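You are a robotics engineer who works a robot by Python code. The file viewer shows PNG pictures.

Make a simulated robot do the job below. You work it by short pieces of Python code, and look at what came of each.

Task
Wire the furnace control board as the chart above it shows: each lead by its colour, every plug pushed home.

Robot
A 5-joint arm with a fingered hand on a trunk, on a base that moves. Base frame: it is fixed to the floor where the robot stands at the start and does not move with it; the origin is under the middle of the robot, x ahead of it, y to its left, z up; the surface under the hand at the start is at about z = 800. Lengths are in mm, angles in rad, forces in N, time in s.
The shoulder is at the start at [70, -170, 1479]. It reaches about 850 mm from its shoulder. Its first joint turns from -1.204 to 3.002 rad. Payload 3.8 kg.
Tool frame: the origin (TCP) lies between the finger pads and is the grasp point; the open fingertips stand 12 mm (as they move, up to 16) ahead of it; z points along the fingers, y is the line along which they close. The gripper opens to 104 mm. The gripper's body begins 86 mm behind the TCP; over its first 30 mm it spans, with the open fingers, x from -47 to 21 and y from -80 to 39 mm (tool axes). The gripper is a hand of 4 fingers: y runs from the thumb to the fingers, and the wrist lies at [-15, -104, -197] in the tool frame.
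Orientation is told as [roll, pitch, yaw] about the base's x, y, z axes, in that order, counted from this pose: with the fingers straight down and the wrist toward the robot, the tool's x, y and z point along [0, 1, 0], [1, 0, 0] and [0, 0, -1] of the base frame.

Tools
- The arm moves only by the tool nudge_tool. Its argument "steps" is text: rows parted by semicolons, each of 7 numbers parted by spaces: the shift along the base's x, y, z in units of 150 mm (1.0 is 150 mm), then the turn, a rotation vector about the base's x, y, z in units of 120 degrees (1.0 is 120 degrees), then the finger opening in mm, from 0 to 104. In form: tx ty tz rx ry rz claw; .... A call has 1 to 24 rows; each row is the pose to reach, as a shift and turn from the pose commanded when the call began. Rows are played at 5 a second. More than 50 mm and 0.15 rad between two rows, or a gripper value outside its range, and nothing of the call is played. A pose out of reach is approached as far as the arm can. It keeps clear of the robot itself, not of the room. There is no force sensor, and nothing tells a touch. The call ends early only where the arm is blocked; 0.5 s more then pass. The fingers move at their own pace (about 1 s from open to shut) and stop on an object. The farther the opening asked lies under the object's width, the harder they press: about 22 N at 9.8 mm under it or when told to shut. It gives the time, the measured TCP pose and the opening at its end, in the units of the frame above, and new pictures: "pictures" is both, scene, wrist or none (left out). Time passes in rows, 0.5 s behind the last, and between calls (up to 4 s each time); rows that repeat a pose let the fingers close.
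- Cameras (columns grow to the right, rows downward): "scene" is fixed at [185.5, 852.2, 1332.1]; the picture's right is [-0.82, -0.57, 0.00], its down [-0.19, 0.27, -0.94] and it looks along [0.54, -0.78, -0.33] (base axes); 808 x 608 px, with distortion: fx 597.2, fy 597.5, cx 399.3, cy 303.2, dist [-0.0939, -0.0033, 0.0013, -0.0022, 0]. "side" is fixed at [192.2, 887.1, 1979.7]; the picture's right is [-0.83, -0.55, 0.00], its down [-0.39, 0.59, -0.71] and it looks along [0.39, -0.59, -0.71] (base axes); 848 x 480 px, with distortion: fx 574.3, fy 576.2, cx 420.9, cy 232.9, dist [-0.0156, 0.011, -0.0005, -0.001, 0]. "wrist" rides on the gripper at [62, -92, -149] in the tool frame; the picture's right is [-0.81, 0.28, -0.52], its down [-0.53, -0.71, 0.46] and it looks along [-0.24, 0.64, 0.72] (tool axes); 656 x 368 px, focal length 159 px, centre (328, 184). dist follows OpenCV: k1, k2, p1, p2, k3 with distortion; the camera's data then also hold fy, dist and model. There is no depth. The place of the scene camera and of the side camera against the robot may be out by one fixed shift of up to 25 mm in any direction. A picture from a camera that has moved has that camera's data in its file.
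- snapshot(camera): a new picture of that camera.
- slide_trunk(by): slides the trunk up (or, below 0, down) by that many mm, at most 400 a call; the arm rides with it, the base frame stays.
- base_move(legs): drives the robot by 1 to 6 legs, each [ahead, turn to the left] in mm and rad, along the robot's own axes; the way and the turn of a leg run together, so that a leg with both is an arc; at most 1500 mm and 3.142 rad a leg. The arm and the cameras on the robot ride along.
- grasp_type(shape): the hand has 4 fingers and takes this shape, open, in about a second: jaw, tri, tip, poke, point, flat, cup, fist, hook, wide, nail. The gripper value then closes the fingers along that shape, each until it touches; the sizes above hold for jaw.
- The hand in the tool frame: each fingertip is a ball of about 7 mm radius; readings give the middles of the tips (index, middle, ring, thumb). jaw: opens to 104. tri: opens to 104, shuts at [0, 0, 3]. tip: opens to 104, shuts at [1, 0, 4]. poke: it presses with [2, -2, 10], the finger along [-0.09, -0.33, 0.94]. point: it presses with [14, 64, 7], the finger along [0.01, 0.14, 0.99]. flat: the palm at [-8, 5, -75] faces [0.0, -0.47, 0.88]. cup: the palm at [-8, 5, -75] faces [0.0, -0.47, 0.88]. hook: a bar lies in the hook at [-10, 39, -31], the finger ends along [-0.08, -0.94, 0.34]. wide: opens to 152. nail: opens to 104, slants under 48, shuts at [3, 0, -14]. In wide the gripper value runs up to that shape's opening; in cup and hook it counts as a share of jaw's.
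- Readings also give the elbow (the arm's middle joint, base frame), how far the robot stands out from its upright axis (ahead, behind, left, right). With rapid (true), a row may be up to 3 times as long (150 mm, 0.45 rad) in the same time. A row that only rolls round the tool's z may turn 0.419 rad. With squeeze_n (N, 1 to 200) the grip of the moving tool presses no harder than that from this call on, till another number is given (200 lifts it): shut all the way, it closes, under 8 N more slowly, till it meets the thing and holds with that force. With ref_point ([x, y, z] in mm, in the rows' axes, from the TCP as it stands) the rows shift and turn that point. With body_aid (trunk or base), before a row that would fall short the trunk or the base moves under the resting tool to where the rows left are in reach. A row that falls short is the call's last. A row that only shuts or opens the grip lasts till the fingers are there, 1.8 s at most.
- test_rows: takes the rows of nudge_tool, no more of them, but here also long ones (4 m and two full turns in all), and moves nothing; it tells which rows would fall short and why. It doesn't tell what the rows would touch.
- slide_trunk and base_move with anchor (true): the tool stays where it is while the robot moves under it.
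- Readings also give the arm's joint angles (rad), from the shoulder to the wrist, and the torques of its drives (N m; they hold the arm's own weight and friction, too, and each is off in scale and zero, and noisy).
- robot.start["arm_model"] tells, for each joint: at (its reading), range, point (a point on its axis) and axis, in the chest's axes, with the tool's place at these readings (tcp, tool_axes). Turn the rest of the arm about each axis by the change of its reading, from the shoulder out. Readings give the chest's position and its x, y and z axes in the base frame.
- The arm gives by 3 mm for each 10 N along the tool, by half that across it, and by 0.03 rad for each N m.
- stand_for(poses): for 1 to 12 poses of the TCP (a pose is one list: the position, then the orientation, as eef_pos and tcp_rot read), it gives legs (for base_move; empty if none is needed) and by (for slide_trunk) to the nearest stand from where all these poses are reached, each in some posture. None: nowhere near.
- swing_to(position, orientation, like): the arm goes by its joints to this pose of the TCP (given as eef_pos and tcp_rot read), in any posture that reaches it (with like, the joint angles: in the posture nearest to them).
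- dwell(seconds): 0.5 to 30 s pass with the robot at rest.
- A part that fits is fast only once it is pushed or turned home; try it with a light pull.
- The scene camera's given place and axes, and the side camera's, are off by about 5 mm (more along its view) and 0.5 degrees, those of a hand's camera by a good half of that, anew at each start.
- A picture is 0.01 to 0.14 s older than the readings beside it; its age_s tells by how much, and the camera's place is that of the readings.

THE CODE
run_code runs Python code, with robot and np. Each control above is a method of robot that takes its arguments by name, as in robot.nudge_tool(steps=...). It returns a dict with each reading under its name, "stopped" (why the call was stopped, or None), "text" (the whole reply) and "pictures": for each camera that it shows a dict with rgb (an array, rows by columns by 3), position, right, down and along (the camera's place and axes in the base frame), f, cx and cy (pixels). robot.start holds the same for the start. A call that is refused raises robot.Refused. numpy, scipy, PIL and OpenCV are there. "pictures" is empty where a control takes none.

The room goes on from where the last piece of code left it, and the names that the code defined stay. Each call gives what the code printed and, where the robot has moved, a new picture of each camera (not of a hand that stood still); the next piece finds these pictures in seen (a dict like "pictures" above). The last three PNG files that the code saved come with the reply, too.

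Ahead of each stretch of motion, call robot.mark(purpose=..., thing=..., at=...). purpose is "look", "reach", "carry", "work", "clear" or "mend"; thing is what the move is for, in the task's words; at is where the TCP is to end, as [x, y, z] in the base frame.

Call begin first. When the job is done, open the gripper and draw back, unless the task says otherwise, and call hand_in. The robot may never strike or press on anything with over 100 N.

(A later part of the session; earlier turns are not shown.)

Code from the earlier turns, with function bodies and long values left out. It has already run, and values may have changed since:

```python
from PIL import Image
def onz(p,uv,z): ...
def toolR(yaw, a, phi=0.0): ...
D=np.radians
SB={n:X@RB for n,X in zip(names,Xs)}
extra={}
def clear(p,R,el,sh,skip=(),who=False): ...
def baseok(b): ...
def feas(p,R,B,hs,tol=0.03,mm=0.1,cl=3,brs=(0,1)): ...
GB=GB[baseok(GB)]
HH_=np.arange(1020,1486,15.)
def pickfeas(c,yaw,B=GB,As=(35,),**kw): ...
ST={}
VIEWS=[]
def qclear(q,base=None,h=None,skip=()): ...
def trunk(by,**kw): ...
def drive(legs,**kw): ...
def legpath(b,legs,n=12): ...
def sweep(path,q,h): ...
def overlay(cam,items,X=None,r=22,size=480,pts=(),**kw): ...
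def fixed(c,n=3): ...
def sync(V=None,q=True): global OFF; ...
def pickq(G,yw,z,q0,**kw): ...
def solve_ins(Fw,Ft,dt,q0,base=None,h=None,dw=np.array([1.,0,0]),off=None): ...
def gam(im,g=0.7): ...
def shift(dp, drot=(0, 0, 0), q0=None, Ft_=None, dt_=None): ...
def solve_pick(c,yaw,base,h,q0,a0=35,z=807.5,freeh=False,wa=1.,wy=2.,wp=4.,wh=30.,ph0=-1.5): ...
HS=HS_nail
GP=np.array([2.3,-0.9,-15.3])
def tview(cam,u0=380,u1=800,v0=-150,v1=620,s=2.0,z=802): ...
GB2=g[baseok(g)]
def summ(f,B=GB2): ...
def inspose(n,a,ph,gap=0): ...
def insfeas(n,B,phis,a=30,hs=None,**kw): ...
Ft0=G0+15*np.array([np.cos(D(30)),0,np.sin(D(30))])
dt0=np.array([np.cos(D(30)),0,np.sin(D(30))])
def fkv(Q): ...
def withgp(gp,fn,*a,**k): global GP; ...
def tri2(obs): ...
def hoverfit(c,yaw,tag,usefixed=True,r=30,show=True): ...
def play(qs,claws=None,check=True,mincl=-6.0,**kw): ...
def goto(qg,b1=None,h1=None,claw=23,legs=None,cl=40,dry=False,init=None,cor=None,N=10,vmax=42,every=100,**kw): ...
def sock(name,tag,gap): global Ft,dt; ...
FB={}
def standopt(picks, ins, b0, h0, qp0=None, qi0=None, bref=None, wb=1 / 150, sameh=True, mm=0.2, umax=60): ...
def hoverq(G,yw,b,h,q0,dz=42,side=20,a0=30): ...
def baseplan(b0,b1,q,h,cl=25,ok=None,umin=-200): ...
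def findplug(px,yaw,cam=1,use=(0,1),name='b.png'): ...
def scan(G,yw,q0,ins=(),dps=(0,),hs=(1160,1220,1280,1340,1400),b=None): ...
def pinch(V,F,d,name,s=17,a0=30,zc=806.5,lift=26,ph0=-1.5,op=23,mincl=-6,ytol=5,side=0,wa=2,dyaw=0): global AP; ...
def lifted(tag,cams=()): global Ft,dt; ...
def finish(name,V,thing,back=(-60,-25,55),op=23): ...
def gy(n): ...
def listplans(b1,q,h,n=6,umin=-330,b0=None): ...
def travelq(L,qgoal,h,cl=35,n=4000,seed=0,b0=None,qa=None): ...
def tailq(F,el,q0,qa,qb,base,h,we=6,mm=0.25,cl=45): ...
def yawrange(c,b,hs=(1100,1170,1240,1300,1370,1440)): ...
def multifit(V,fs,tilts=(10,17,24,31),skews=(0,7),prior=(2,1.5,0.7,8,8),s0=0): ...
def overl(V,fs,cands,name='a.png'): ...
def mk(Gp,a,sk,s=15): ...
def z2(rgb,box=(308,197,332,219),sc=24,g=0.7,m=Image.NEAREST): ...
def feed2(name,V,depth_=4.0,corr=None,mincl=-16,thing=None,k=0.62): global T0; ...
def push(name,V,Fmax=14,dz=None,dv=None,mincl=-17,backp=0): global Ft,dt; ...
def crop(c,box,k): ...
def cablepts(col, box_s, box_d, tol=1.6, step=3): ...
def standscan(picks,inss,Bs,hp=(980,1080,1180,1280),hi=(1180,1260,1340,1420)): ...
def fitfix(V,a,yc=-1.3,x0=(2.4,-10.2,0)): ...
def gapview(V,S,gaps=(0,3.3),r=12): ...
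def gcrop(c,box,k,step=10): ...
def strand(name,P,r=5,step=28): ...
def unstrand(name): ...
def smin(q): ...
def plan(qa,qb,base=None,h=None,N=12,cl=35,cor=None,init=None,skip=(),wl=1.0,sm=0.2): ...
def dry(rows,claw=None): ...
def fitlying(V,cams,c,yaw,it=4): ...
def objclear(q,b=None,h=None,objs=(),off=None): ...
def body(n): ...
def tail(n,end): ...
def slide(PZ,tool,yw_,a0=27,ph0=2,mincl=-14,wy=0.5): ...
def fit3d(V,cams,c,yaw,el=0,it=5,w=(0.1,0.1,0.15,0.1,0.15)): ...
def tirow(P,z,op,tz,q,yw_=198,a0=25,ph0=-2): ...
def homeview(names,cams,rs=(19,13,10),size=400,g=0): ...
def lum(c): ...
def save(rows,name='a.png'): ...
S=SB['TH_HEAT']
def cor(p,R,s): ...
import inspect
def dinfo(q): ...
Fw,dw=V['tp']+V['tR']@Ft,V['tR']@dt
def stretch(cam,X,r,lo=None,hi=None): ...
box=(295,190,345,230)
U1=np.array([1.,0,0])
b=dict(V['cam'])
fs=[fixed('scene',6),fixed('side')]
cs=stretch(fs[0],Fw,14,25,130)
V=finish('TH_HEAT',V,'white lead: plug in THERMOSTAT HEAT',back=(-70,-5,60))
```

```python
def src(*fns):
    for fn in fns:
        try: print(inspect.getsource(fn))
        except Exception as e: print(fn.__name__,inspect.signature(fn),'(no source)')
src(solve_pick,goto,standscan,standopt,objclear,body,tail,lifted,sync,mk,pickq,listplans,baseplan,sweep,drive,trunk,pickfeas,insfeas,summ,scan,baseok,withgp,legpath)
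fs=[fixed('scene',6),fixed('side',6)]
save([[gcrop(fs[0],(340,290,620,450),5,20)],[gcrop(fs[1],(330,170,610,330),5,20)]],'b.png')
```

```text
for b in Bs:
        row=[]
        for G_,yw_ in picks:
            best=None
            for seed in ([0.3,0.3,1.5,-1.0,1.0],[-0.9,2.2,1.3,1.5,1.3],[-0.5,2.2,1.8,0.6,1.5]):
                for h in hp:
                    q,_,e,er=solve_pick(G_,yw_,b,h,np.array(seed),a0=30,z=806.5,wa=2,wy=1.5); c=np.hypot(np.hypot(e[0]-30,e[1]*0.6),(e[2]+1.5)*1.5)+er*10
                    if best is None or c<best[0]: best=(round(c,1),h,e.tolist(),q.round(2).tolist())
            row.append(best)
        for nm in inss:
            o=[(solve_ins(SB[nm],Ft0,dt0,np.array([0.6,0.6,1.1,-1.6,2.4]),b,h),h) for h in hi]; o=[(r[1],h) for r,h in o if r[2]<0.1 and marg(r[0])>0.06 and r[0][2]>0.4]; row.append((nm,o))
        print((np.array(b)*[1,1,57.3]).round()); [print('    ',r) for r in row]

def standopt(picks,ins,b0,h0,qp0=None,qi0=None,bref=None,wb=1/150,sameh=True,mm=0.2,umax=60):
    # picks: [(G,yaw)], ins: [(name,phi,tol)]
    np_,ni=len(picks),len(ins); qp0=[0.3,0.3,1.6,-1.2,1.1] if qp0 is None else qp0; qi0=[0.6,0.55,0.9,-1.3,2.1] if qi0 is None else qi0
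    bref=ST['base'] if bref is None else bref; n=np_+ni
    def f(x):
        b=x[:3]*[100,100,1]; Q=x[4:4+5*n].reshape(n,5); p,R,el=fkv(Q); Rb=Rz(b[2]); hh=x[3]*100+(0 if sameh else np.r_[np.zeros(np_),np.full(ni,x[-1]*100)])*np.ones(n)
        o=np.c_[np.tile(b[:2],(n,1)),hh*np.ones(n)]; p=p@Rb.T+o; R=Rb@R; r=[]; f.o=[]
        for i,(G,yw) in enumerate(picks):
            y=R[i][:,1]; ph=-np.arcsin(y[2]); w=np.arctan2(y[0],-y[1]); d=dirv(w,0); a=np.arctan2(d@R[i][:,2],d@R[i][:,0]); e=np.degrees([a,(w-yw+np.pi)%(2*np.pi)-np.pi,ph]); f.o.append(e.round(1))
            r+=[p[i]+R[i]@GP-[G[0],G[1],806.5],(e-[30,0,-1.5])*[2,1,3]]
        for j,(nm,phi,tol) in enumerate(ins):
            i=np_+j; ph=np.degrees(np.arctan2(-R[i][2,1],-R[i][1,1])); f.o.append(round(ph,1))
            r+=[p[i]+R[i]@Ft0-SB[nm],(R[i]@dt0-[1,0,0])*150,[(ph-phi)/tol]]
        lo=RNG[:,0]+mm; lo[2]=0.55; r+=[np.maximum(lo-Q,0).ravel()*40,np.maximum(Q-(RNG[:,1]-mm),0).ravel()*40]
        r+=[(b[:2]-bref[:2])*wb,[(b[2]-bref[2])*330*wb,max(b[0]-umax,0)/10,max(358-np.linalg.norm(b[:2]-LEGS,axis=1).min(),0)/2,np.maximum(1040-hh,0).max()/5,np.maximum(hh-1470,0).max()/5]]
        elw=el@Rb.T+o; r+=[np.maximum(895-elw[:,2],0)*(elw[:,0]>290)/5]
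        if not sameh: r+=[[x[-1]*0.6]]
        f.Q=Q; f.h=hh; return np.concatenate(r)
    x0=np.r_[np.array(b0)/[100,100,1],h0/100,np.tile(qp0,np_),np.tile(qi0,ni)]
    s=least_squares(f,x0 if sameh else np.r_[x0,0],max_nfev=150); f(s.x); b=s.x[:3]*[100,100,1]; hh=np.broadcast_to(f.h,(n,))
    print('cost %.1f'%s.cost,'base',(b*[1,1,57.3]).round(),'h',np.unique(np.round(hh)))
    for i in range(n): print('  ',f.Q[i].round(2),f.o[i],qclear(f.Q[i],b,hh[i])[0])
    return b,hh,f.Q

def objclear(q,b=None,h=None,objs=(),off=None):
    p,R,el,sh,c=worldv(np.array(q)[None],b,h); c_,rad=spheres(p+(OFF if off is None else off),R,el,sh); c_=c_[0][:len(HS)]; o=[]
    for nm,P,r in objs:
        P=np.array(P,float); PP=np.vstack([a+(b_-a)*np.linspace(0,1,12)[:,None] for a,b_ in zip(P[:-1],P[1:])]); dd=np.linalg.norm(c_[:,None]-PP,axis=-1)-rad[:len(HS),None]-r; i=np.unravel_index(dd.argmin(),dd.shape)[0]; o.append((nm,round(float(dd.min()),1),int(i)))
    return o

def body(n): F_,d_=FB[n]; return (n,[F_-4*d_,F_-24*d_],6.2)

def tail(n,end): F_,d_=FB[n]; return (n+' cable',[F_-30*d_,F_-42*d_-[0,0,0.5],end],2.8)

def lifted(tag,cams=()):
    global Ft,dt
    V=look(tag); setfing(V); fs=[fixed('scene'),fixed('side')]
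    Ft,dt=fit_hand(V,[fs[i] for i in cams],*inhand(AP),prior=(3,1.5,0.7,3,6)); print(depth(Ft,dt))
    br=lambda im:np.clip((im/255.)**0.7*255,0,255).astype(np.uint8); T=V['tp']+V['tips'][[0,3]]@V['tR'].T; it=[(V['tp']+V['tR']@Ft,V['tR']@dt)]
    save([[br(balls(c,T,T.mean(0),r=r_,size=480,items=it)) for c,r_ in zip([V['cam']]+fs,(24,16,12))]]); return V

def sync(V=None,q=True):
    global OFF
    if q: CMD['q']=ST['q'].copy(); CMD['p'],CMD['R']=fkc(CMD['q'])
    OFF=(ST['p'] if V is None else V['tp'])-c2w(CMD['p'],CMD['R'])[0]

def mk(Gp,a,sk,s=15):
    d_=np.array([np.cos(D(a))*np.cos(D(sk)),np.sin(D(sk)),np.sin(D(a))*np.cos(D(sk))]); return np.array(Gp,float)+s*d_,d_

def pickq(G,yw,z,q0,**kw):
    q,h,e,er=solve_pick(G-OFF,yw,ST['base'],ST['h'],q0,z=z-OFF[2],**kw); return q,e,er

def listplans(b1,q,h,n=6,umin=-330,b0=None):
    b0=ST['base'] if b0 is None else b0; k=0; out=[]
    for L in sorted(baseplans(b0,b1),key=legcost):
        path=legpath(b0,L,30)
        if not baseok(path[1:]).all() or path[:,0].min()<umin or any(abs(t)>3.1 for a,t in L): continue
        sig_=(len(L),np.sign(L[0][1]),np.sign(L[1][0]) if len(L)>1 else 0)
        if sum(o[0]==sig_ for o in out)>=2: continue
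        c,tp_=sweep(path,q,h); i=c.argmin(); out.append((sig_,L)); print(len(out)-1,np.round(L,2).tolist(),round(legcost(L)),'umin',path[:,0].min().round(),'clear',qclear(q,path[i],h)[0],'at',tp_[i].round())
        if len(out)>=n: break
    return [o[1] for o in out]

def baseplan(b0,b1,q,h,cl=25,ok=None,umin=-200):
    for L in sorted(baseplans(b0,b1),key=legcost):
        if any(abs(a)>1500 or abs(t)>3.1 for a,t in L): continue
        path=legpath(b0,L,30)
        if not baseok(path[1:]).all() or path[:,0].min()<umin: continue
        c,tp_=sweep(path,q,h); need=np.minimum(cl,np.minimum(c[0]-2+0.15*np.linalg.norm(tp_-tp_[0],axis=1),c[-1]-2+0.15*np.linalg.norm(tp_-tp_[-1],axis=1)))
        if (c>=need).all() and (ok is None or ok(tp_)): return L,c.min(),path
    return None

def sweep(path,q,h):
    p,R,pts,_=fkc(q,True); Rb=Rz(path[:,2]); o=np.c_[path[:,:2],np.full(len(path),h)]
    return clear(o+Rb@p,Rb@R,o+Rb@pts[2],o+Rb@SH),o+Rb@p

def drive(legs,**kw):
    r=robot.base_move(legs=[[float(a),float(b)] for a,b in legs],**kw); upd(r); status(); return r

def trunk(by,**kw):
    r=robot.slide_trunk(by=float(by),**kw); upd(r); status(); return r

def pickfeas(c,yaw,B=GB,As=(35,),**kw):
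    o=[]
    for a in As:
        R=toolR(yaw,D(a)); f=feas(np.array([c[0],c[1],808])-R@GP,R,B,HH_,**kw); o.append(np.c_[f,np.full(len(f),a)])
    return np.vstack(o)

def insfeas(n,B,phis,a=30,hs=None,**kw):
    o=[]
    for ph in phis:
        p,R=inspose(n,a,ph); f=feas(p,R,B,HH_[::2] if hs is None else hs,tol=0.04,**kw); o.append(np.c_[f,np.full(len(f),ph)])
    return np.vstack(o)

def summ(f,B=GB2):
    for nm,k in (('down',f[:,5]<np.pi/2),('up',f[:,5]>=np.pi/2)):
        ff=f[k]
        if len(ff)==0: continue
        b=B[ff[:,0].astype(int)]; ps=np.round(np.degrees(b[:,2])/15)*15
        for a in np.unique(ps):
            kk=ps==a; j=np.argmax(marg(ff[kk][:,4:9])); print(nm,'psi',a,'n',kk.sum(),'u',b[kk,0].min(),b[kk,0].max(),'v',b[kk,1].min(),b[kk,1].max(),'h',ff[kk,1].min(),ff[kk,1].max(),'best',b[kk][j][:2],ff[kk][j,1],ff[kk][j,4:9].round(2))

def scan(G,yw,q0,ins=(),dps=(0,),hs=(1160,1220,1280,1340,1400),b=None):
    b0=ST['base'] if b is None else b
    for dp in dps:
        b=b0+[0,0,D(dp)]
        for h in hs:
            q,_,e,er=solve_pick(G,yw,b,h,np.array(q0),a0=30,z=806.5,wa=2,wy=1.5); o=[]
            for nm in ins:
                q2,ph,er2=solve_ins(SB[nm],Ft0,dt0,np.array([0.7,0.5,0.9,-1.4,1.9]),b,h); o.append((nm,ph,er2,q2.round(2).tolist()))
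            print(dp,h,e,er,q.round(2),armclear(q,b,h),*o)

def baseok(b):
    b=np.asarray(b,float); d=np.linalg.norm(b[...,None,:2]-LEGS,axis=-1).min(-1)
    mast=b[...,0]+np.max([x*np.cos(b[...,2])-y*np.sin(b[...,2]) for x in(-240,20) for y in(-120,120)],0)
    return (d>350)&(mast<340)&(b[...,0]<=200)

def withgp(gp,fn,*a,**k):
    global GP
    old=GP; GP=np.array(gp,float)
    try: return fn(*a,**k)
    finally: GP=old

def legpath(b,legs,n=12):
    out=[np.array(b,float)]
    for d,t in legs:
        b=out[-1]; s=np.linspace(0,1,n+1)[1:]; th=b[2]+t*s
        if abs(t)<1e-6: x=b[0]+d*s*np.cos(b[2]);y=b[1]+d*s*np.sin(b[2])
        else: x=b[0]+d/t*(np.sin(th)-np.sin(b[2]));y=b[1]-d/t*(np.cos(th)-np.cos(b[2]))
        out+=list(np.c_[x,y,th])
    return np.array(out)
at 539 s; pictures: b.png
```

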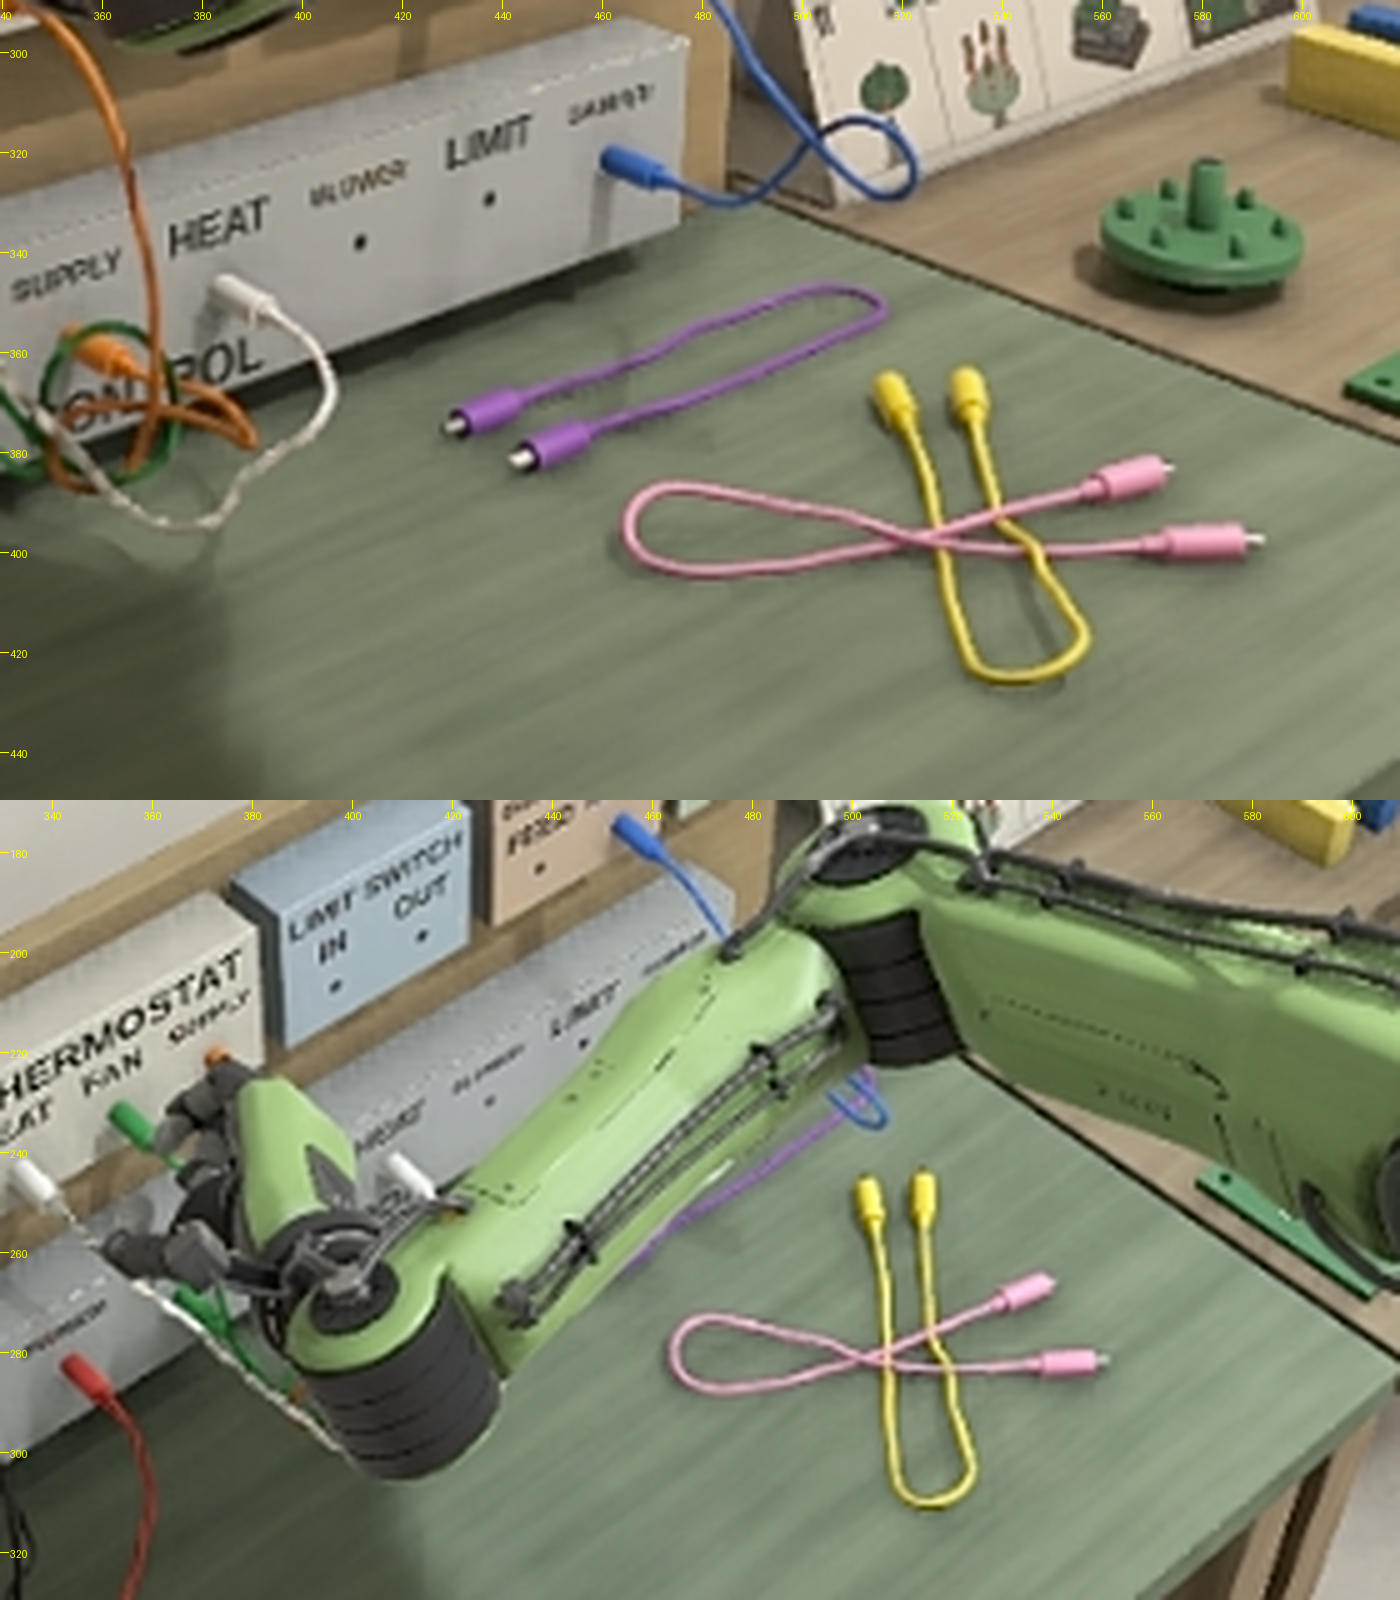

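```python
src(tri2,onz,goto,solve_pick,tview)
pp=[(444,369),(455,365),(468,361),(480,354),(493,350),(503,347),(511,347.5),(516,351),(513,355),(500,360),(490,365),(478,369),(468,372),(458,375)]
PP=np.array([onz(fs[0],p,801.5)[0] for p in pp]); print(PP.round(),np.linalg.norm(np.diff(PP,axis=0),axis=1).sum())
c=dict(V['cam']); c['rgb']=gam(c['rgb'],0.7)
save([[gcrop(c,(320,210,450,310),7,10),gcrop(fs[0],(280,295,420,403),6,10)[:700]]],'a.png')
print({k:np.round(v).tolist() for k,v in extra.items() if '#' not in k and k not in SB})
```

```text
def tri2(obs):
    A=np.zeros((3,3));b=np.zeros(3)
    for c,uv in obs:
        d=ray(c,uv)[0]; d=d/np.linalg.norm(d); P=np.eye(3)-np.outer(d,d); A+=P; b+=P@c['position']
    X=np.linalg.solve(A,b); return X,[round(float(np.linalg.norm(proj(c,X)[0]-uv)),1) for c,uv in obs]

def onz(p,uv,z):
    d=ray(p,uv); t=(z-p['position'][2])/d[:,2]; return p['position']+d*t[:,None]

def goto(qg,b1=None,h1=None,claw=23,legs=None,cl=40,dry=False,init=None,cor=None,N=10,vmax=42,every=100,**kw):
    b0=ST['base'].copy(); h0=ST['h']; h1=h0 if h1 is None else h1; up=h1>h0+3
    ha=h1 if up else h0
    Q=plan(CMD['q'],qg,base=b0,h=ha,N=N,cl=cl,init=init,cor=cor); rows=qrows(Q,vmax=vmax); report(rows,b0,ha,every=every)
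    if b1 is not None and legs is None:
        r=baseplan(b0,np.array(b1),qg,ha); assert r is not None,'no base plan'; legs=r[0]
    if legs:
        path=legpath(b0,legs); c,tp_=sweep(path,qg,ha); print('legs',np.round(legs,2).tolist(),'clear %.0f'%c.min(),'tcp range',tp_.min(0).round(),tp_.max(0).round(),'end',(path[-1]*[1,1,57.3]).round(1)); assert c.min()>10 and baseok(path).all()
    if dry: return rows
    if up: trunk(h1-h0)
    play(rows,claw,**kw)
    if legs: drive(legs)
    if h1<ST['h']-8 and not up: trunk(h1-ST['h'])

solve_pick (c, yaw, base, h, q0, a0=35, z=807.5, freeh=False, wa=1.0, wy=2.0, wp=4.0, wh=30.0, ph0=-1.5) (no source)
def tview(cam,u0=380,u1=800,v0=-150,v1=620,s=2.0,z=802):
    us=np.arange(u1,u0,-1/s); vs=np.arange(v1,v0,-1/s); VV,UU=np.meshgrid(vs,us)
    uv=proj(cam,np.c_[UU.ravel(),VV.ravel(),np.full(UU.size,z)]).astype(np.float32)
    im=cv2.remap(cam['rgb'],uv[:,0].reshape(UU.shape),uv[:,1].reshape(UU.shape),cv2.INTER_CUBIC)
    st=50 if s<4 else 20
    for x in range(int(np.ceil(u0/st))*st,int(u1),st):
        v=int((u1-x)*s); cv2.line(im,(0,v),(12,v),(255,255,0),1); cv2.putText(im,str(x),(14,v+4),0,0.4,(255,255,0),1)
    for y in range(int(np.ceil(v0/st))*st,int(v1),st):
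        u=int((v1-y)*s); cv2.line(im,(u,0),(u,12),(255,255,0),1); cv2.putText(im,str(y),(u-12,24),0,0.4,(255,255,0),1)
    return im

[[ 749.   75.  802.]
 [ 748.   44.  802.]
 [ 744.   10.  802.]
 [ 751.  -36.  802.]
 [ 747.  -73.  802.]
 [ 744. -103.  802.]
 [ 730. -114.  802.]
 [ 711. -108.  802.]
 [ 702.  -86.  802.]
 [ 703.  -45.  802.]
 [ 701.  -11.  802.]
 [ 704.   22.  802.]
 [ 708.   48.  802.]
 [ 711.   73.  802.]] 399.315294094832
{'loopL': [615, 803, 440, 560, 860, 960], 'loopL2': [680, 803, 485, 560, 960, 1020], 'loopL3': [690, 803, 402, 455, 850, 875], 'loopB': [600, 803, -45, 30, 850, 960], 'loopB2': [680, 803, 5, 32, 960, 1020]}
at 539 s; pictures: a.png
```

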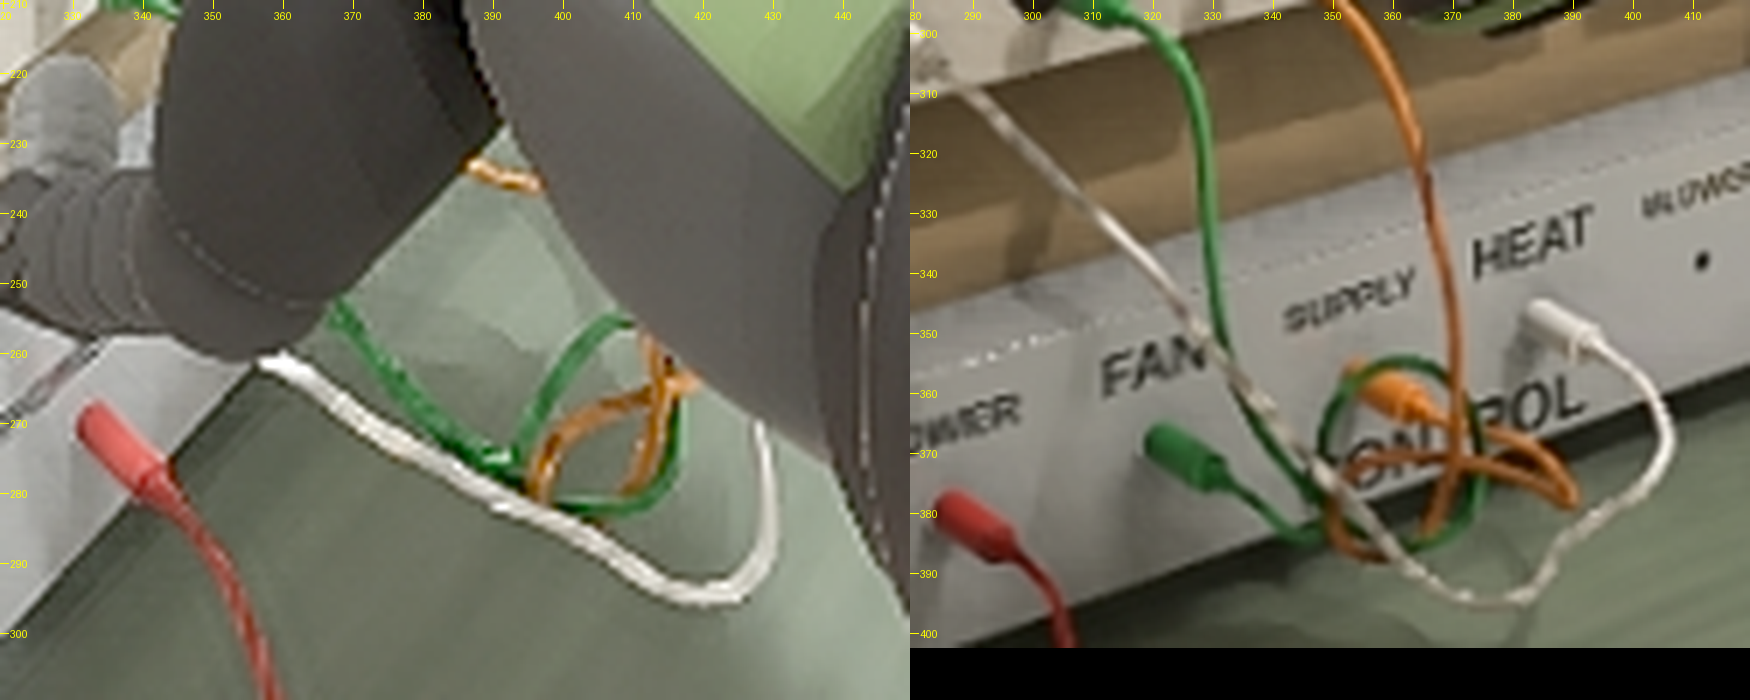

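```python
def dens(P,n=12): P=np.array(P,float); return np.vstack([a+(b-a)*np.linspace(0,1,n,endpoint=False)[:,None] for a,b in zip(P[:-1],P[1:])]+[P[-1:]])
def match(c1,P1,c2,P2):
    P2=dens(P2); o=[]
    for p in P1:
        r=[tri2([(c1,np.array(p,float)),(c2,q)]) for q in P2]; i=int(np.argmin([sum(x[1]) for x in r])); o.append(r[i][0]); print(p,P2[i].round(),r[i][0].round(),r[i][1])
    return np.array(o)
W=match(V['cam'],[(358,261),(375,271),(395,282),(410,291),(420,295),(428,291),(430,283),(428,271)],fs[0],[(290,310),(312,331),(330,352),(347,373),(360,387),(370,394),(381,394),(388,386),(396,379),(403,374),(406,367),(402,358),(395,353)])
save([[gcrop(fs[0],(440,250,540,345),8,10)]],'a.png')
```

```text
(358, 261) [316. 336.] [711. 395. 972.] [0.0, 0.0]
(375, 271) [328. 350.] [696. 384. 950.] [0.2, 0.2]
(395, 282) [346. 371.] [681. 364. 913.] [0.1, 0.1]
(410, 291) [357. 384.] [664. 354. 895.] [0.1, 0.1]
(420, 295) [365. 390.] [654. 346. 883.] [0.1, 0.1]
(428, 291) [376. 394.] [651. 328. 872.] [0.1, 0.1]
(430, 283) [382. 393.] [654. 311. 867.] [0.1, 0.1]
(428, 271) [386. 388.] [665. 293. 866.] [0.2, 0.2]
at 539 s; pictures: a.png
```

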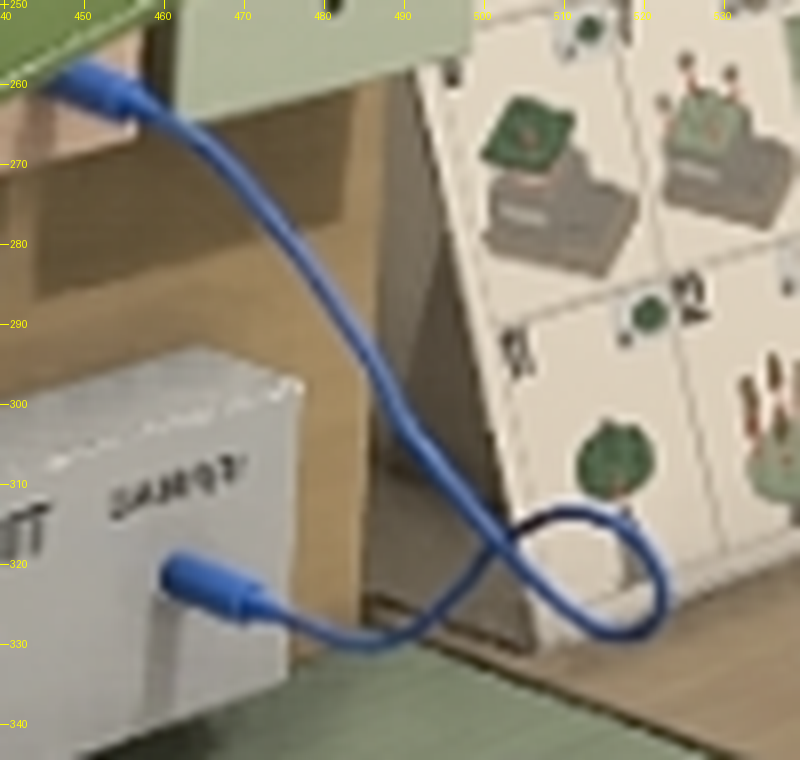

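```python
strand('white',[(765,417,1013),(735,410,1000),(711,395,972),(696,384,950),(681,364,913),(664,354,895),(654,346,883),(651,328,872),(654,311,867),(665,293,866),(678,240,858),(700,205,856),(735,190,862),(765,188,863)],r=5)
Vb=[v for v in VIEWS if v.get('tag')=='more TH_HEAT'][-1]
c=dict(Vb['cam']); c['rgb']=gam(c['rgb'],0.7)
save([[gcrop(c,(350,60,450,140),9,10)]],'a.png')
```

```text
at 539 s; pictures: a.png
```

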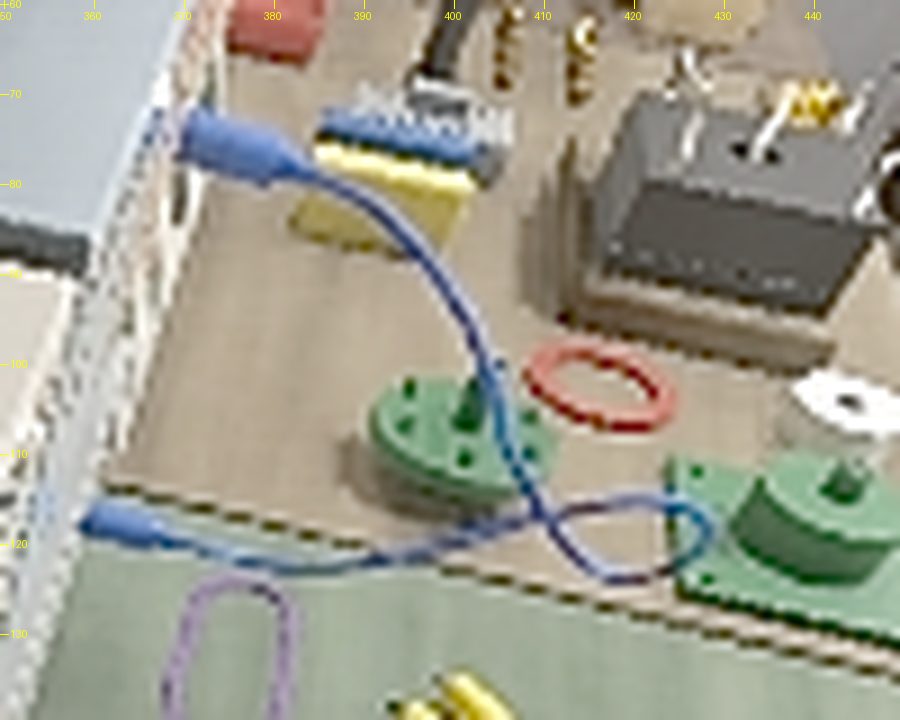

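```python
B1=match(Vb['cam'],[(384,79),(392,83),(399,92),(404,102),(406,110),(410,117),(416,123.7)],fs[0],[(458,262),(466,268),(474,278),(483,291),(490,303),(500,315),(508,324),(514,328.5),(518,329)])
B2=match(Vb['cam'],[(423,123.3),(428,118.5)],fs[0],[(514,328.5),(518,329),(521,327),(522.5,323),(520,318)])
B3=match(Vb['cam'],[(423,115.3),(412,116.5),(402,119),(392,122),(382,123),(370,120)],fs[0],[(520,318),(516,314.5),(510,313.5),(504,316),(498,322),(492,328),(486,330),(480,328.5),(473,325.5)])
```

```text
(384, 79) [461. 264.] [ 764.   21. 1009.] [0.0, 0.0]
(392, 83) [466. 268.] [ 742.   29. 1007.] [0.1, 0.1]
(399, 92) [475. 279.] [718.  29. 991.] [0.1, 0.1]
(404, 102) [484. 292.] [695.  28. 970.] [0.1, 0.1]
(406, 110) [491. 304.] [679.  23. 948.] [0.1, 0.1]
(410, 117) [501. 316.] [658.  17. 929.] [0.1, 0.1]
(416, 123.7) [514. 328.] [630.   9. 909.] [0.0, 0.1]
(423, 123.3) [520. 328.] [614.  12. 917.] [0.0, 0.0]
(428, 118.5) [521. 319.] [611.  16. 935.] [0.0, 0.0]
(423, 115.3) [517. 315.] [626.   9. 938.] [0.0, 0.0]
(412, 116.5) [504. 316.] [653.  12. 929.] [0.1, 0.1]
(402, 119) [499. 321.] [673.   3. 910.] [0.1, 0.1]
(392, 122) [492. 328.] [695.  -5. 888.] [0.1, 0.1]
(382, 123) [484. 329.] [723. -10. 874.] [0.0, 0.0]
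(370, 120) [473. 326.] [763. -22. 867.] [0.0, 0.1]
at 539 s; pictures: none, as the robot has not moved
```

```python
OLD={k:extra.pop(k) for k in ('loopB','loopB2')}
strand('blue',np.vstack([[(765,25,1012)],B1[1:],B2,B3[:-1],[(765,-26,865)]]),r=5,step=20)
F,d,yw=findplug((705,100,806),90,use=(0,)); FB['purple2']=(F,d)
F1,d1,yw1=findplug((743,99,806),90,use=(0,),name='a.png'); FB['purple1']=(F1,d1)
G=F-17*d; print(G,Ft0,dt0,GP)
for b in ([30,-110,83],[40,-150,83],[30,-60,83],[0,-110,90],[40,-110,70],[60,-200,83],[60,-200,70]):
    b=np.array([b[0],b[1],D(b[2])]); print('base',(b*[1,1,57.3]).round(),baseok(b))
    for h in (1200,1323,1420):
        for a0 in (22,):
            q,_,e,er=solve_pick(G,yw,b,h,np.array([-0.5,0.8,1.5,-0.4,1.8]),a0=a0,z=806,wa=2,wy=1.5)
            q2,ph,er2=solve_ins(SB['L_OUT'],Ft0,dt0,np.array([0.6,0.9,0.9,-1.8,2.4]),b,h)
            print('  ',h,q.round(2),e,er,qclear(q,b,h)[0],'| ins',q2.round(2),ph,er2)
```

```text
plug front [704.1 114.5 805.5] yaw 92.4
plug front [742.4 115.8 805.5] yaw 90.7
[704.76   97.514 805.5  ] [13.99 -1.   -3.  ] [0.866 0.    0.5  ] [  2.3  -0.9 -15.3]
base [  30. -110.   83.] True
   1200 [-0.9   1.39  1.75 -1.22  2.98] [ 31.6 -25.2 -15.4] 0.18 (-7.4, 5, 'table') | ins [ 0.74  1.03  1.   -2.    2.41] 8.9 15.5
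   1323 [-0.58  1.01  1.27 -0.43  2.23] [23.9  0.3 -2.2] 0.0 (-43.4, 28, 'blue#11') | ins [ 0.58  0.92  0.89 -1.84  2.54] 4.7 0.0
   1420 [-0.17  0.72  0.71 -0.17  1.81] [22.3 -0.6 -1.8] 0.0 (-39.5, 28, 'blue#14') | ins [ 0.58  0.83  0.62 -1.53  2.65] 9.1 0.0
base [  40. -150.   83.] True
   1200 [-0.91  1.46  1.74 -1.05  2.98] [ 31.4 -16.6 -10.8] 0.13 (-26.2, 28, 'blue#13') | ins [ 0.81  0.97  1.01 -2.    2.47] 14.8 9.51
   1323 [-0.45  0.94  1.28 -0.51  2.13] [25.7 -0.7 -3.2] 0.01 (-45.9, 28, 'blue#11') | ins [ 0.66  0.88  0.86 -1.8   2.59] 10.8 0.0
   1420 [-0.08  0.69  0.71 -0.25  1.74] [22.2 -0.5 -1.7] 0.0 (-39.5, 28, 'blue#14') | ins [ 0.65  0.79  0.59 -1.49  2.68] 14.6 0.0
base [ 30. -60.  83.] True
   1200 [-0.93  1.34  1.78 -1.4   2.98] [ 30.1 -32.6 -21.4] 0.23 (-8.5, 5, 'table') | ins [ 0.61  1.1   1.02 -2.    2.34] -0.1 30.57
   1323 [-0.75  1.08  1.32 -0.45  2.36] [19.8 -1.2 -0.8] 0.0 (-35.4, 28, 'blue#14') | ins [ 0.44  0.97  0.96 -1.92  2.5 ] -4.7 0.0
   1420 [-0.3   0.76  0.74 -0.1   1.88] [21.5  0.8 -1. ] 0.0 (-41.6, 28, 'blue#10') | ins [ 0.44  0.87  0.72 -1.63  2.62] 0.5 0.0
base [   0. -110.   90.] True
   1200 [-0.92  1.31  1.61 -1.34  2.98] [ 31.  -31.  -25.3] 0.28 (-8.5, 5, 'table') | ins [ 0.69  1.17  0.81 -1.94  2.35] 1.3 0.0
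   1323 [-0.71  1.06  1.1  -0.3   2.42] [22.1  0.  -1.5] 0.0 (-40.4, 28, 'blue#10') | ins [ 0.62  1.04  0.57 -1.66  2.49] 1.4 0.0
   1420 [-0.06  0.75  0.28  0.05  1.87] [22.3 -3.5 -2.8] 0.01 (-38.0, 29, 'blue#14') | ins [ 0.76  0.96  0.13 -1.2   2.58] 12.1 0.0
base [  40. -110.   70.] True
   1200 [-0.64  1.32  1.65 -0.47  2.39] [32.6  5.3 -4. ] 0.04 (-43.2, 28, 'blue#11') | ins [ 0.85  0.77  1.2  -2.    2.48] 24.3 8.98
   1323 [-0.19  0.75  1.33 -0.68  1.76] [24.2 -6.6 -4.4] 0.01 (-37.4, 28, 'blue#13') | ins [ 0.68  0.7   1.07 -1.8   2.58] 21.0 0.0
   1420 [ 0.06  0.58  0.78 -0.31  1.47] [21.8 -2.5 -2.2] 0.0 (-37.9, 29, 'blue#14') | ins [ 0.63  0.64  0.85 -1.52  2.67] 23.3 0.0
base [  60. -200.   83.] False
   1200 [-0.96  1.59  1.7  -0.78  2.98] [29.4 -2.5 -4.8] 0.06 (-48.0, 28, 'blue#12') | ins [ 0.88  0.9   1.02 -2.    2.55] 21.2 4.46
   1323 [-0.29  0.84  1.3  -0.66  1.99] [25.4 -2.7 -3.7] 0.01 (-42.6, 28, 'blue#11') | ins [ 0.73  0.81  0.86 -1.78  2.66] 17.6 0.0
   1420 [ 0.02  0.64  0.72 -0.32  1.65] [21.9  0.9 -1.2] 0.0 (-42.1, 28, 'blue#10') | ins [ 0.71  0.74  0.59 -1.46  2.74] 20.8 0.0
base [  60. -200.   70.] False
   1200 [ 0.07  0.72  1.64 -1.3   1.62] [ 20.6 -13.5  -5.5] 0.02 (-19.6, 29, 'blue#14') | ins [ 0.97  0.63  1.11 -1.92  2.61] 35.3 0.0
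   1323 [ 0.08  0.59  1.24 -0.8   1.48] [21.6 -3.6 -2.5] 0.0 (-37.1, 29, 'blue#14') | ins [ 0.81  0.58  0.97 -1.67  2.69] 33.0 0.0
   1420 [ 0.29  0.48  0.6  -0.3   1.28] [22.4  1.6 -1.2] 0.0 (-44.1, 28, 'blue#10') | ins [ 0.76  0.53  0.72 -1.36  2.76] 35.1 0.0
at 539 s; pictures: b.png, a.png
```

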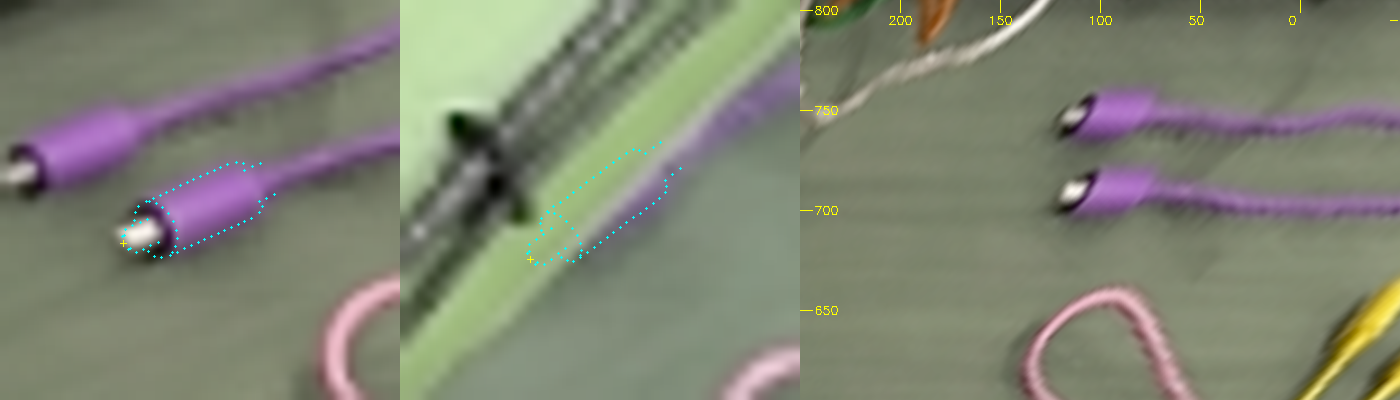

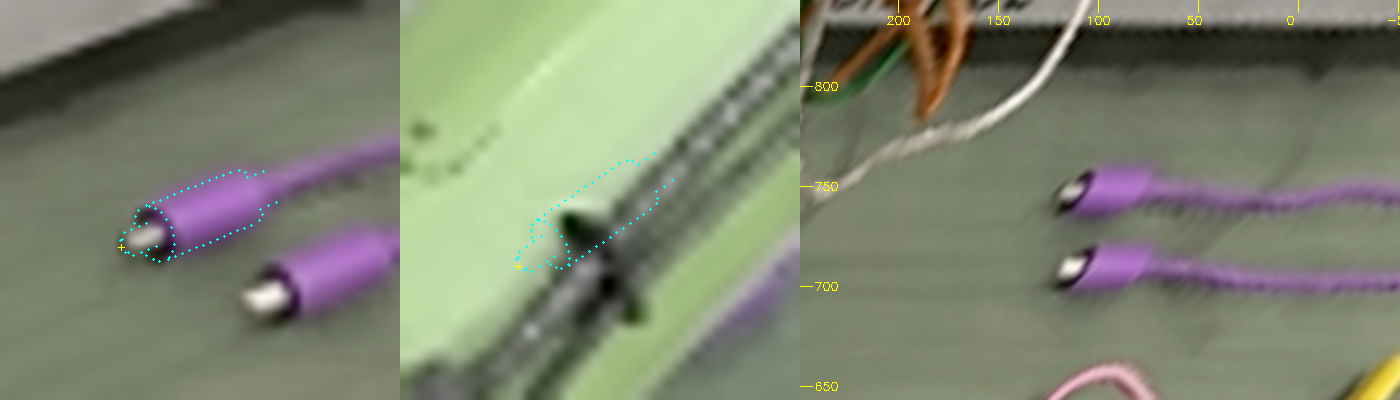

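```python
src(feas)
print(GB.shape,GB2.shape,HH_)
print(GB2.min(0),GB2.max(0))
for a in (0,5,10,15):
    for dy in (0,-5):
        R=toolR(yw+D(dy),D(a),D(-1.5)); p=G+[0,0,0.5]-R@GP
        print(a,dy,clear(p,R,np.array([350,-150,1200.]),np.array([200,-100,1400.]),(),True))
print(len(HS)); print(np.round(HS[24:],0))
```

```text
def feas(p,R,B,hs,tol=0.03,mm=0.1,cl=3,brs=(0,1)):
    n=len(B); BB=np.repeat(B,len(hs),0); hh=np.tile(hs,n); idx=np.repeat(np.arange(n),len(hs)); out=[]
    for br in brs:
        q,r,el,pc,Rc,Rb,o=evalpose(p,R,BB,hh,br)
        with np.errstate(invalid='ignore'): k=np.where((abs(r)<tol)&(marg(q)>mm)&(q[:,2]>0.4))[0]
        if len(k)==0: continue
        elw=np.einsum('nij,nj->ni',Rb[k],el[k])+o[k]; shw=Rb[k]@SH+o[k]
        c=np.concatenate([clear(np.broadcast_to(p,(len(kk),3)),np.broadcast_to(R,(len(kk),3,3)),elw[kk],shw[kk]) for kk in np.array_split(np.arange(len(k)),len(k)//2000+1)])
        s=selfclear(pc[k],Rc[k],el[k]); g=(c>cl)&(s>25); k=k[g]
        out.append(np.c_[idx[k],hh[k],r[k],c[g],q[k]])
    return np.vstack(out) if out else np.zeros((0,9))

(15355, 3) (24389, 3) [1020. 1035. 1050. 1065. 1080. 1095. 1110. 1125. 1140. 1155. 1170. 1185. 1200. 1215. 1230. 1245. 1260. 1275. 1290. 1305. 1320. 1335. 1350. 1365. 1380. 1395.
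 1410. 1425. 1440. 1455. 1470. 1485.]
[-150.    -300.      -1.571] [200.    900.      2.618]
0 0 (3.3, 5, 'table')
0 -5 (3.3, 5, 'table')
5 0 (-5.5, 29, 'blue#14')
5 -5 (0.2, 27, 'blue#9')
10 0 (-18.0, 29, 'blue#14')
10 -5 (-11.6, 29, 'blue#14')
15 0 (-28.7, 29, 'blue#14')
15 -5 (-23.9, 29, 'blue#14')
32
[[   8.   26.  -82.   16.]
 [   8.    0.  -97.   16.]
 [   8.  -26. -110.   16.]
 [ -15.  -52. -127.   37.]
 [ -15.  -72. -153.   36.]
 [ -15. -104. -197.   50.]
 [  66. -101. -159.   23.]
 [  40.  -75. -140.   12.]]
at 539 s; pictures: none, as the robot has not moved
```

```python
import itertools,time
Bg=np.array([(u,v,D(p)) for u in range(-100,141,20) for v in range(-420,301,20) for p in range(30,126,5)],float); Bg=Bg[baseok(Bg)]
t0=time.time()
R=toolR(D(89),D(7),D(-1.5)); p=G+[0,0,0.5]-R@GP
f1=feas(p,R,Bg,np.arange(1020,1486,15.),tol=0.03,mm=0.12,cl=-8); print(len(Bg),len(f1),time.time()-t0); summ(f1,Bg)
fL=np.vstack([np.c_[feas(*inspose('L_OUT',27,ph),Bg,np.arange(1020,1486,30.),tol=0.04,mm=0.1,cl=0),] for ph in (0,5,10,15,20,25,30)]); print('L_OUT'); summ(fL,Bg)
```

```text
7391 5726 5.0566887855529785
down psi 30.0 n 704 u -100.0 140.0 v -40.0 300.0 h 1020.0 1485.0 best [140. 160.] 1395.0 [-0.15  0.44  1.42 -0.69  0.88]
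down psi 45.0 n 1287 u -100.0 140.0 v -140.0 300.0 h 1020.0 1485.0 best [ 80. 120.] 1425.0 [-0.13  0.57  1.12 -0.52  1.15]
down psi 60.0 n 1382 u -100.0 140.0 v -240.0 300.0 h 1020.0 1485.0 best [60. 20.] 1395.0 [-0.13  0.63  1.2  -0.7   1.31]
down psi 75.0 n 1107 u -100.0 100.0 v -360.0 300.0 h 1020.0 1485.0 best [  40. -200.] 1335.0 [ 0.16  0.64  1.07 -0.95  1.35]
down psi 90.0 n 571 u -100.0 120.0 v -420.0 220.0 h 1020.0 1470.0 best [  60. -300.] 1320.0 [ 0.24  0.68  0.95 -1.    1.44]
down psi 105.0 n 155 u -100.0 120.0 v -420.0 100.0 h 1260.0 1455.0 best [ 120. -420.] 1320.0 [ 0.32  0.74  0.74 -1.    1.58]
down psi 120.0 n 50 u -40.0 40.0 v -100.0 0.0 h 1320.0 1425.0 best [ 40. -80.] 1425.0 [-0.67  0.71  0.49 -0.14  2.42]
up psi 30.0 n 14 u 20.0 140.0 v 240.0 300.0 h 1170.0 1215.0 best [100. 280.] 1215.0 [-0.96  1.7   1.82 -0.54  2.27]
up psi 45.0 n 4 u -20.0 100.0 v 220.0 300.0 h 1185.0 1230.0 best [100. 220.] 1215.0 [-1.01  1.76  1.9  -0.67  2.41]
up psi 90.0 n 43 u -100.0 60.0 v 220.0 300.0 h 1020.0 1380.0 best [-100.  280.] 1020.0 [ 2.14  2.13  0.56 -1.3  -0.62]
up psi 105.0 n 304 u -100.0 140.0 v 80.0 300.0 h 1020.0 1380.0 best [-100.  240.] 1095.0 [ 2.23  2.21  0.49 -1.13 -0.66]
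up psi 120.0 n 105 u -100.0 60.0 v 40.0 200.0 h 1020.0 1260.0 best [-100.  120.] 1110.0 [ 2.2   2.33  0.52 -1.06 -0.51]
L_OUT
down psi 30.0 n 886 u -80.0 140.0 v 120.0 300.0 h 1080.0 1470.0 best [ 20. 220.] 1470.0 [ 0.65  0.38  0.86 -1.24  2.17]
down psi 45.0 n 2012 u -100.0 140.0 v -20.0 300.0 h 1050.0 1470.0 best [  0. 300.] 1470.0 [ 0.52  0.64  0.83 -1.24  2.19]
down psi 60.0 n 1794 u -100.0 140.0 v -140.0 300.0 h 1020.0 1470.0 best [-20. 260.] 1470.0 [ 0.4   0.81  0.71 -1.25  2.33]
down psi 75.0 n 945 u -100.0 80.0 v -240.0 300.0 h 1020.0 1470.0 best [-40. 120.] 1410.0 [ 0.49  0.91  0.62 -1.43  2.37]
down psi 90.0 n 272 u -100.0 60.0 v -300.0 140.0 h 1050.0 1470.0 best [  0. -80.] 1380.0 [ 0.63  0.95  0.51 -1.54  2.5 ]
down psi 105.0 n 40 u -40.0 60.0 v -320.0 -40.0 h 1080.0 1230.0 best [  40. -300.] 1200.0 [ 1.14  1.13  0.43 -1.62  2.52]
up psi 90.0 n 27 u -80.0 -20.0 v 40.0 300.0 h 1020.0 1050.0 best [-80. 280.] 1020.0 [ 1.05  1.74  0.45 -1.59  1.6 ]
up psi 105.0 n 46 u -60.0 40.0 v -100.0 300.0 h 1020.0 1080.0 best [-40. 280.] 1080.0 [ 1.56  2.09  0.43 -1.59  1.49]
up psi 120.0 n 32 u -20.0 40.0 v -260.0 300.0 h 1020.0 1080.0 best [-20. 180.] 1050.0 [ 1.5   2.25  0.45 -1.66  1.59]
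at 539 s; pictures: none, as the robot has not moved
```

```python
def natq(Gx,z,a0,b,h,q0,yw0,wy=0.02):
    q,_,e,er=solve_pick(Gx,yw0,b,h,np.array(q0),a0=a0,z=z,wa=2,wy=wy); return q,e,er
for legs in ([[-100,D(-18)]],[[-150,D(-18)]],[[-150,D(-25)]],[[-200,D(-20)]],[[-120,D(-28)]]):
    b=legpath(ST['base'],legs)[-1]; print(np.round(legs,2),(b*[1,1,57.3]).round(),baseok(b))
    for h in (1250,1323,1380):
        q,_,e,er=solve_pick(G,D(89),b,h,np.array([-0.1,0.65,1.3,-0.8,1.35]),a0=7,z=806.4,wa=2,wy=1.5)
        q1,e1,er1=natq(G+[-5,20,0],806.6,29,b,h,q,D(60))
        q2,ph,er2=solve_ins(SB['L_OUT'],Ft0,dt0,np.array([0.6,0.7,0.9,-1.6,2.4]),b,h)
        print('  ',h,q.round(2),e,qclear(q,b,h)[0],'| tilt',q1.round(2),e1,qclear(q1,b,h)[0],'| ins',q2.round(2),ph,er2)
```

```text
[[-100.     -0.31]] [-5. 51. 65.] True
   1250 [-0.78  1.33  1.45 -0.36  2.26] [17.8  7.1 -5. ] (-37.9, 29, 'blue#14') | tilt [-0.7   1.25  1.48 -0.4   2.42] [29.  24.8 -1.5] (-36.5, 29, 'blue#14') | ins [ 0.62  0.91  1.2  -1.95  2.32] 7.3 0.0
   1323 [-0.38  0.91  1.29 -0.6   1.78] [13.5 -4.2 -9. ] (-12.8, 29, 'blue#14') | tilt [-0.35  0.88  1.3  -0.6   2.14] [29.   9.  -1.5] (-2.9, 29, 'blue#14') | ins [ 0.53  0.85  1.11 -1.8   2.4 ] 7.4 0.0
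   1380 [-0.14  0.75  1.03 -0.63  1.5 ] [ 5.8 -6.1 -6.4] (0.4, 5, 'table') | tilt [-0.2   0.75  0.97 -0.29  1.88] [29.  16.6 -1.5] (-20.1, 29, 'blue#14') | ins [ 0.5   0.8   0.99 -1.65  2.47] 9.1 0.0
[[-150.     -0.31]] [-19.   3.  65.] True
   1250 [ 0.04  0.82  1.35 -1.38  1.34] [ -8.7 -14.6  -9.4] (-1.3, 5, 'table') | tilt [-0.07  0.82  1.46 -1.3   2.25] [ 29.  -18.8  -1.5] (1.9, 15, 'table') | ins [ 0.77  0.84  1.07 -1.85  2.35] 16.2 0.0
   1323 [-0.03  0.77  1.18 -0.96  1.43] [ 1.5 -9.8 -7.7] (-0.4, 5, 'table') | tilt [-0.15  0.78  1.22 -0.7   2.  ] [29.   6.  -1.5] (1.9, 15, 'table') | ins [ 0.68  0.79  0.96 -1.69  2.42] 15.8 0.0
   1380 [ 0.07  0.69  0.89 -0.69  1.33] [ 3.7 -6.5 -4.8] (1.4, 5, 'table') | tilt [-0.03  0.69  0.88 -0.36  1.78] [29.  14.3 -1.5] (-14.8, 29, 'blue#14') | ins [ 0.65  0.74  0.83 -1.53  2.47] 17.1 0.0
[[-150.     -0.44]] [-28.   6.  58.] True
   1250 [ 0.18  0.72  1.32 -1.27  1.18] [ -3.2 -12.5  -5.9] (0.9, 5, 'table') | tilt [ 0.02  0.74  1.43 -1.07  1.91] [29.  -4.3 -1.5] (1.9, 15, 'table') | ins [ 0.88  0.7   1.02 -1.77  2.34] 24.9 0.0
   1323 [ 0.17  0.65  1.08 -0.94  1.17] [ 1.5 -8.3 -4.4] (1.7, 5, 'table') | tilt [ 0.04  0.67  1.15 -0.68  1.73] [29.   7.1 -1.5] (1.6, 29, 'blue#14') | ins [ 0.79  0.67  0.92 -1.6   2.4 ] 24.3 0.0
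   1380 [ 0.26  0.59  0.77 -0.64  1.1 ] [ 4. -5. -3.] (2.6, 5, 'table') | tilt [ 0.16  0.59  0.79 -0.37  1.57] [29.  12.3 -1.5] (-10.4, 29, 'blue#14') | ins [ 0.76  0.63  0.78 -1.43  2.44] 25.3 0.0
[[-200.     -0.35]] [-36. -44.  63.] True
   1250 [ 0.22  0.73  1.22 -1.27  1.21] [ -2.9 -12.1  -5.8] (1.0, 5, 'table') | tilt [ 0.06  0.76  1.35 -1.07  1.94] [29.  -3.4 -1.5] (1.9, 15, 'table') | ins [ 0.94  0.73  0.87 -1.69  2.38] 26.9 0.0
   1323 [ 0.22  0.67  0.98 -0.92  1.21] [ 1.9 -7.8 -4.3] (1.8, 5, 'table') | tilt [ 0.08  0.68  1.06 -0.66  1.75] [29.   8.6 -1.5] (-2.0, 29, 'blue#14') | ins [ 0.87  0.7   0.75 -1.52  2.43] 26.4 0.0
   1380 [ 0.34  0.61  0.62 -0.59  1.11] [ 4.5 -4.1 -2.7] (2.8, 5, 'table') | tilt [ 0.23  0.6   0.67 -0.33  1.58] [29.  14.2 -1.5] (-14.8, 29, 'blue#14') | ins [ 0.86  0.66  0.58 -1.33  2.47] 27.8 0.0
[[-120.     -0.49]] [-21.  35.  55.] True
   1250 [ 0.15  0.71  1.37 -1.28  1.16] [ -3.3 -12.7  -5.9] (0.9, 5, 'table') | tilt [-0.01  0.74  1.47 -1.07  1.9 ] [29.  -4.8 -1.5] (1.9, 15, 'table') | ins [ 0.84  0.69  1.1  -1.81  2.31] 23.9 0.0
   1323 [ 0.14  0.65  1.14 -0.95  1.15] [ 1.3 -8.6 -4.5] (1.7, 5, 'table') | tilt [ 0.02  0.66  1.19 -0.68  1.72] [29.   6.1 -1.5] (1.9, 15, 'table') | ins [ 0.75  0.65  1.01 -1.65  2.38] 23.4 0.0
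   1380 [ 0.22  0.58  0.84 -0.66  1.08] [ 3.6 -5.5 -3.2] (2.5, 5, 'table') | tilt [ 0.13  0.58  0.86 -0.39  1.56] [29.  11.2 -1.5] (-7.8, 29, 'blue#14') | ins [ 0.71  0.62  0.89 -1.48  2.42] 24.3 0.0
at 539 s; pictures: none, as the robot has not moved
```

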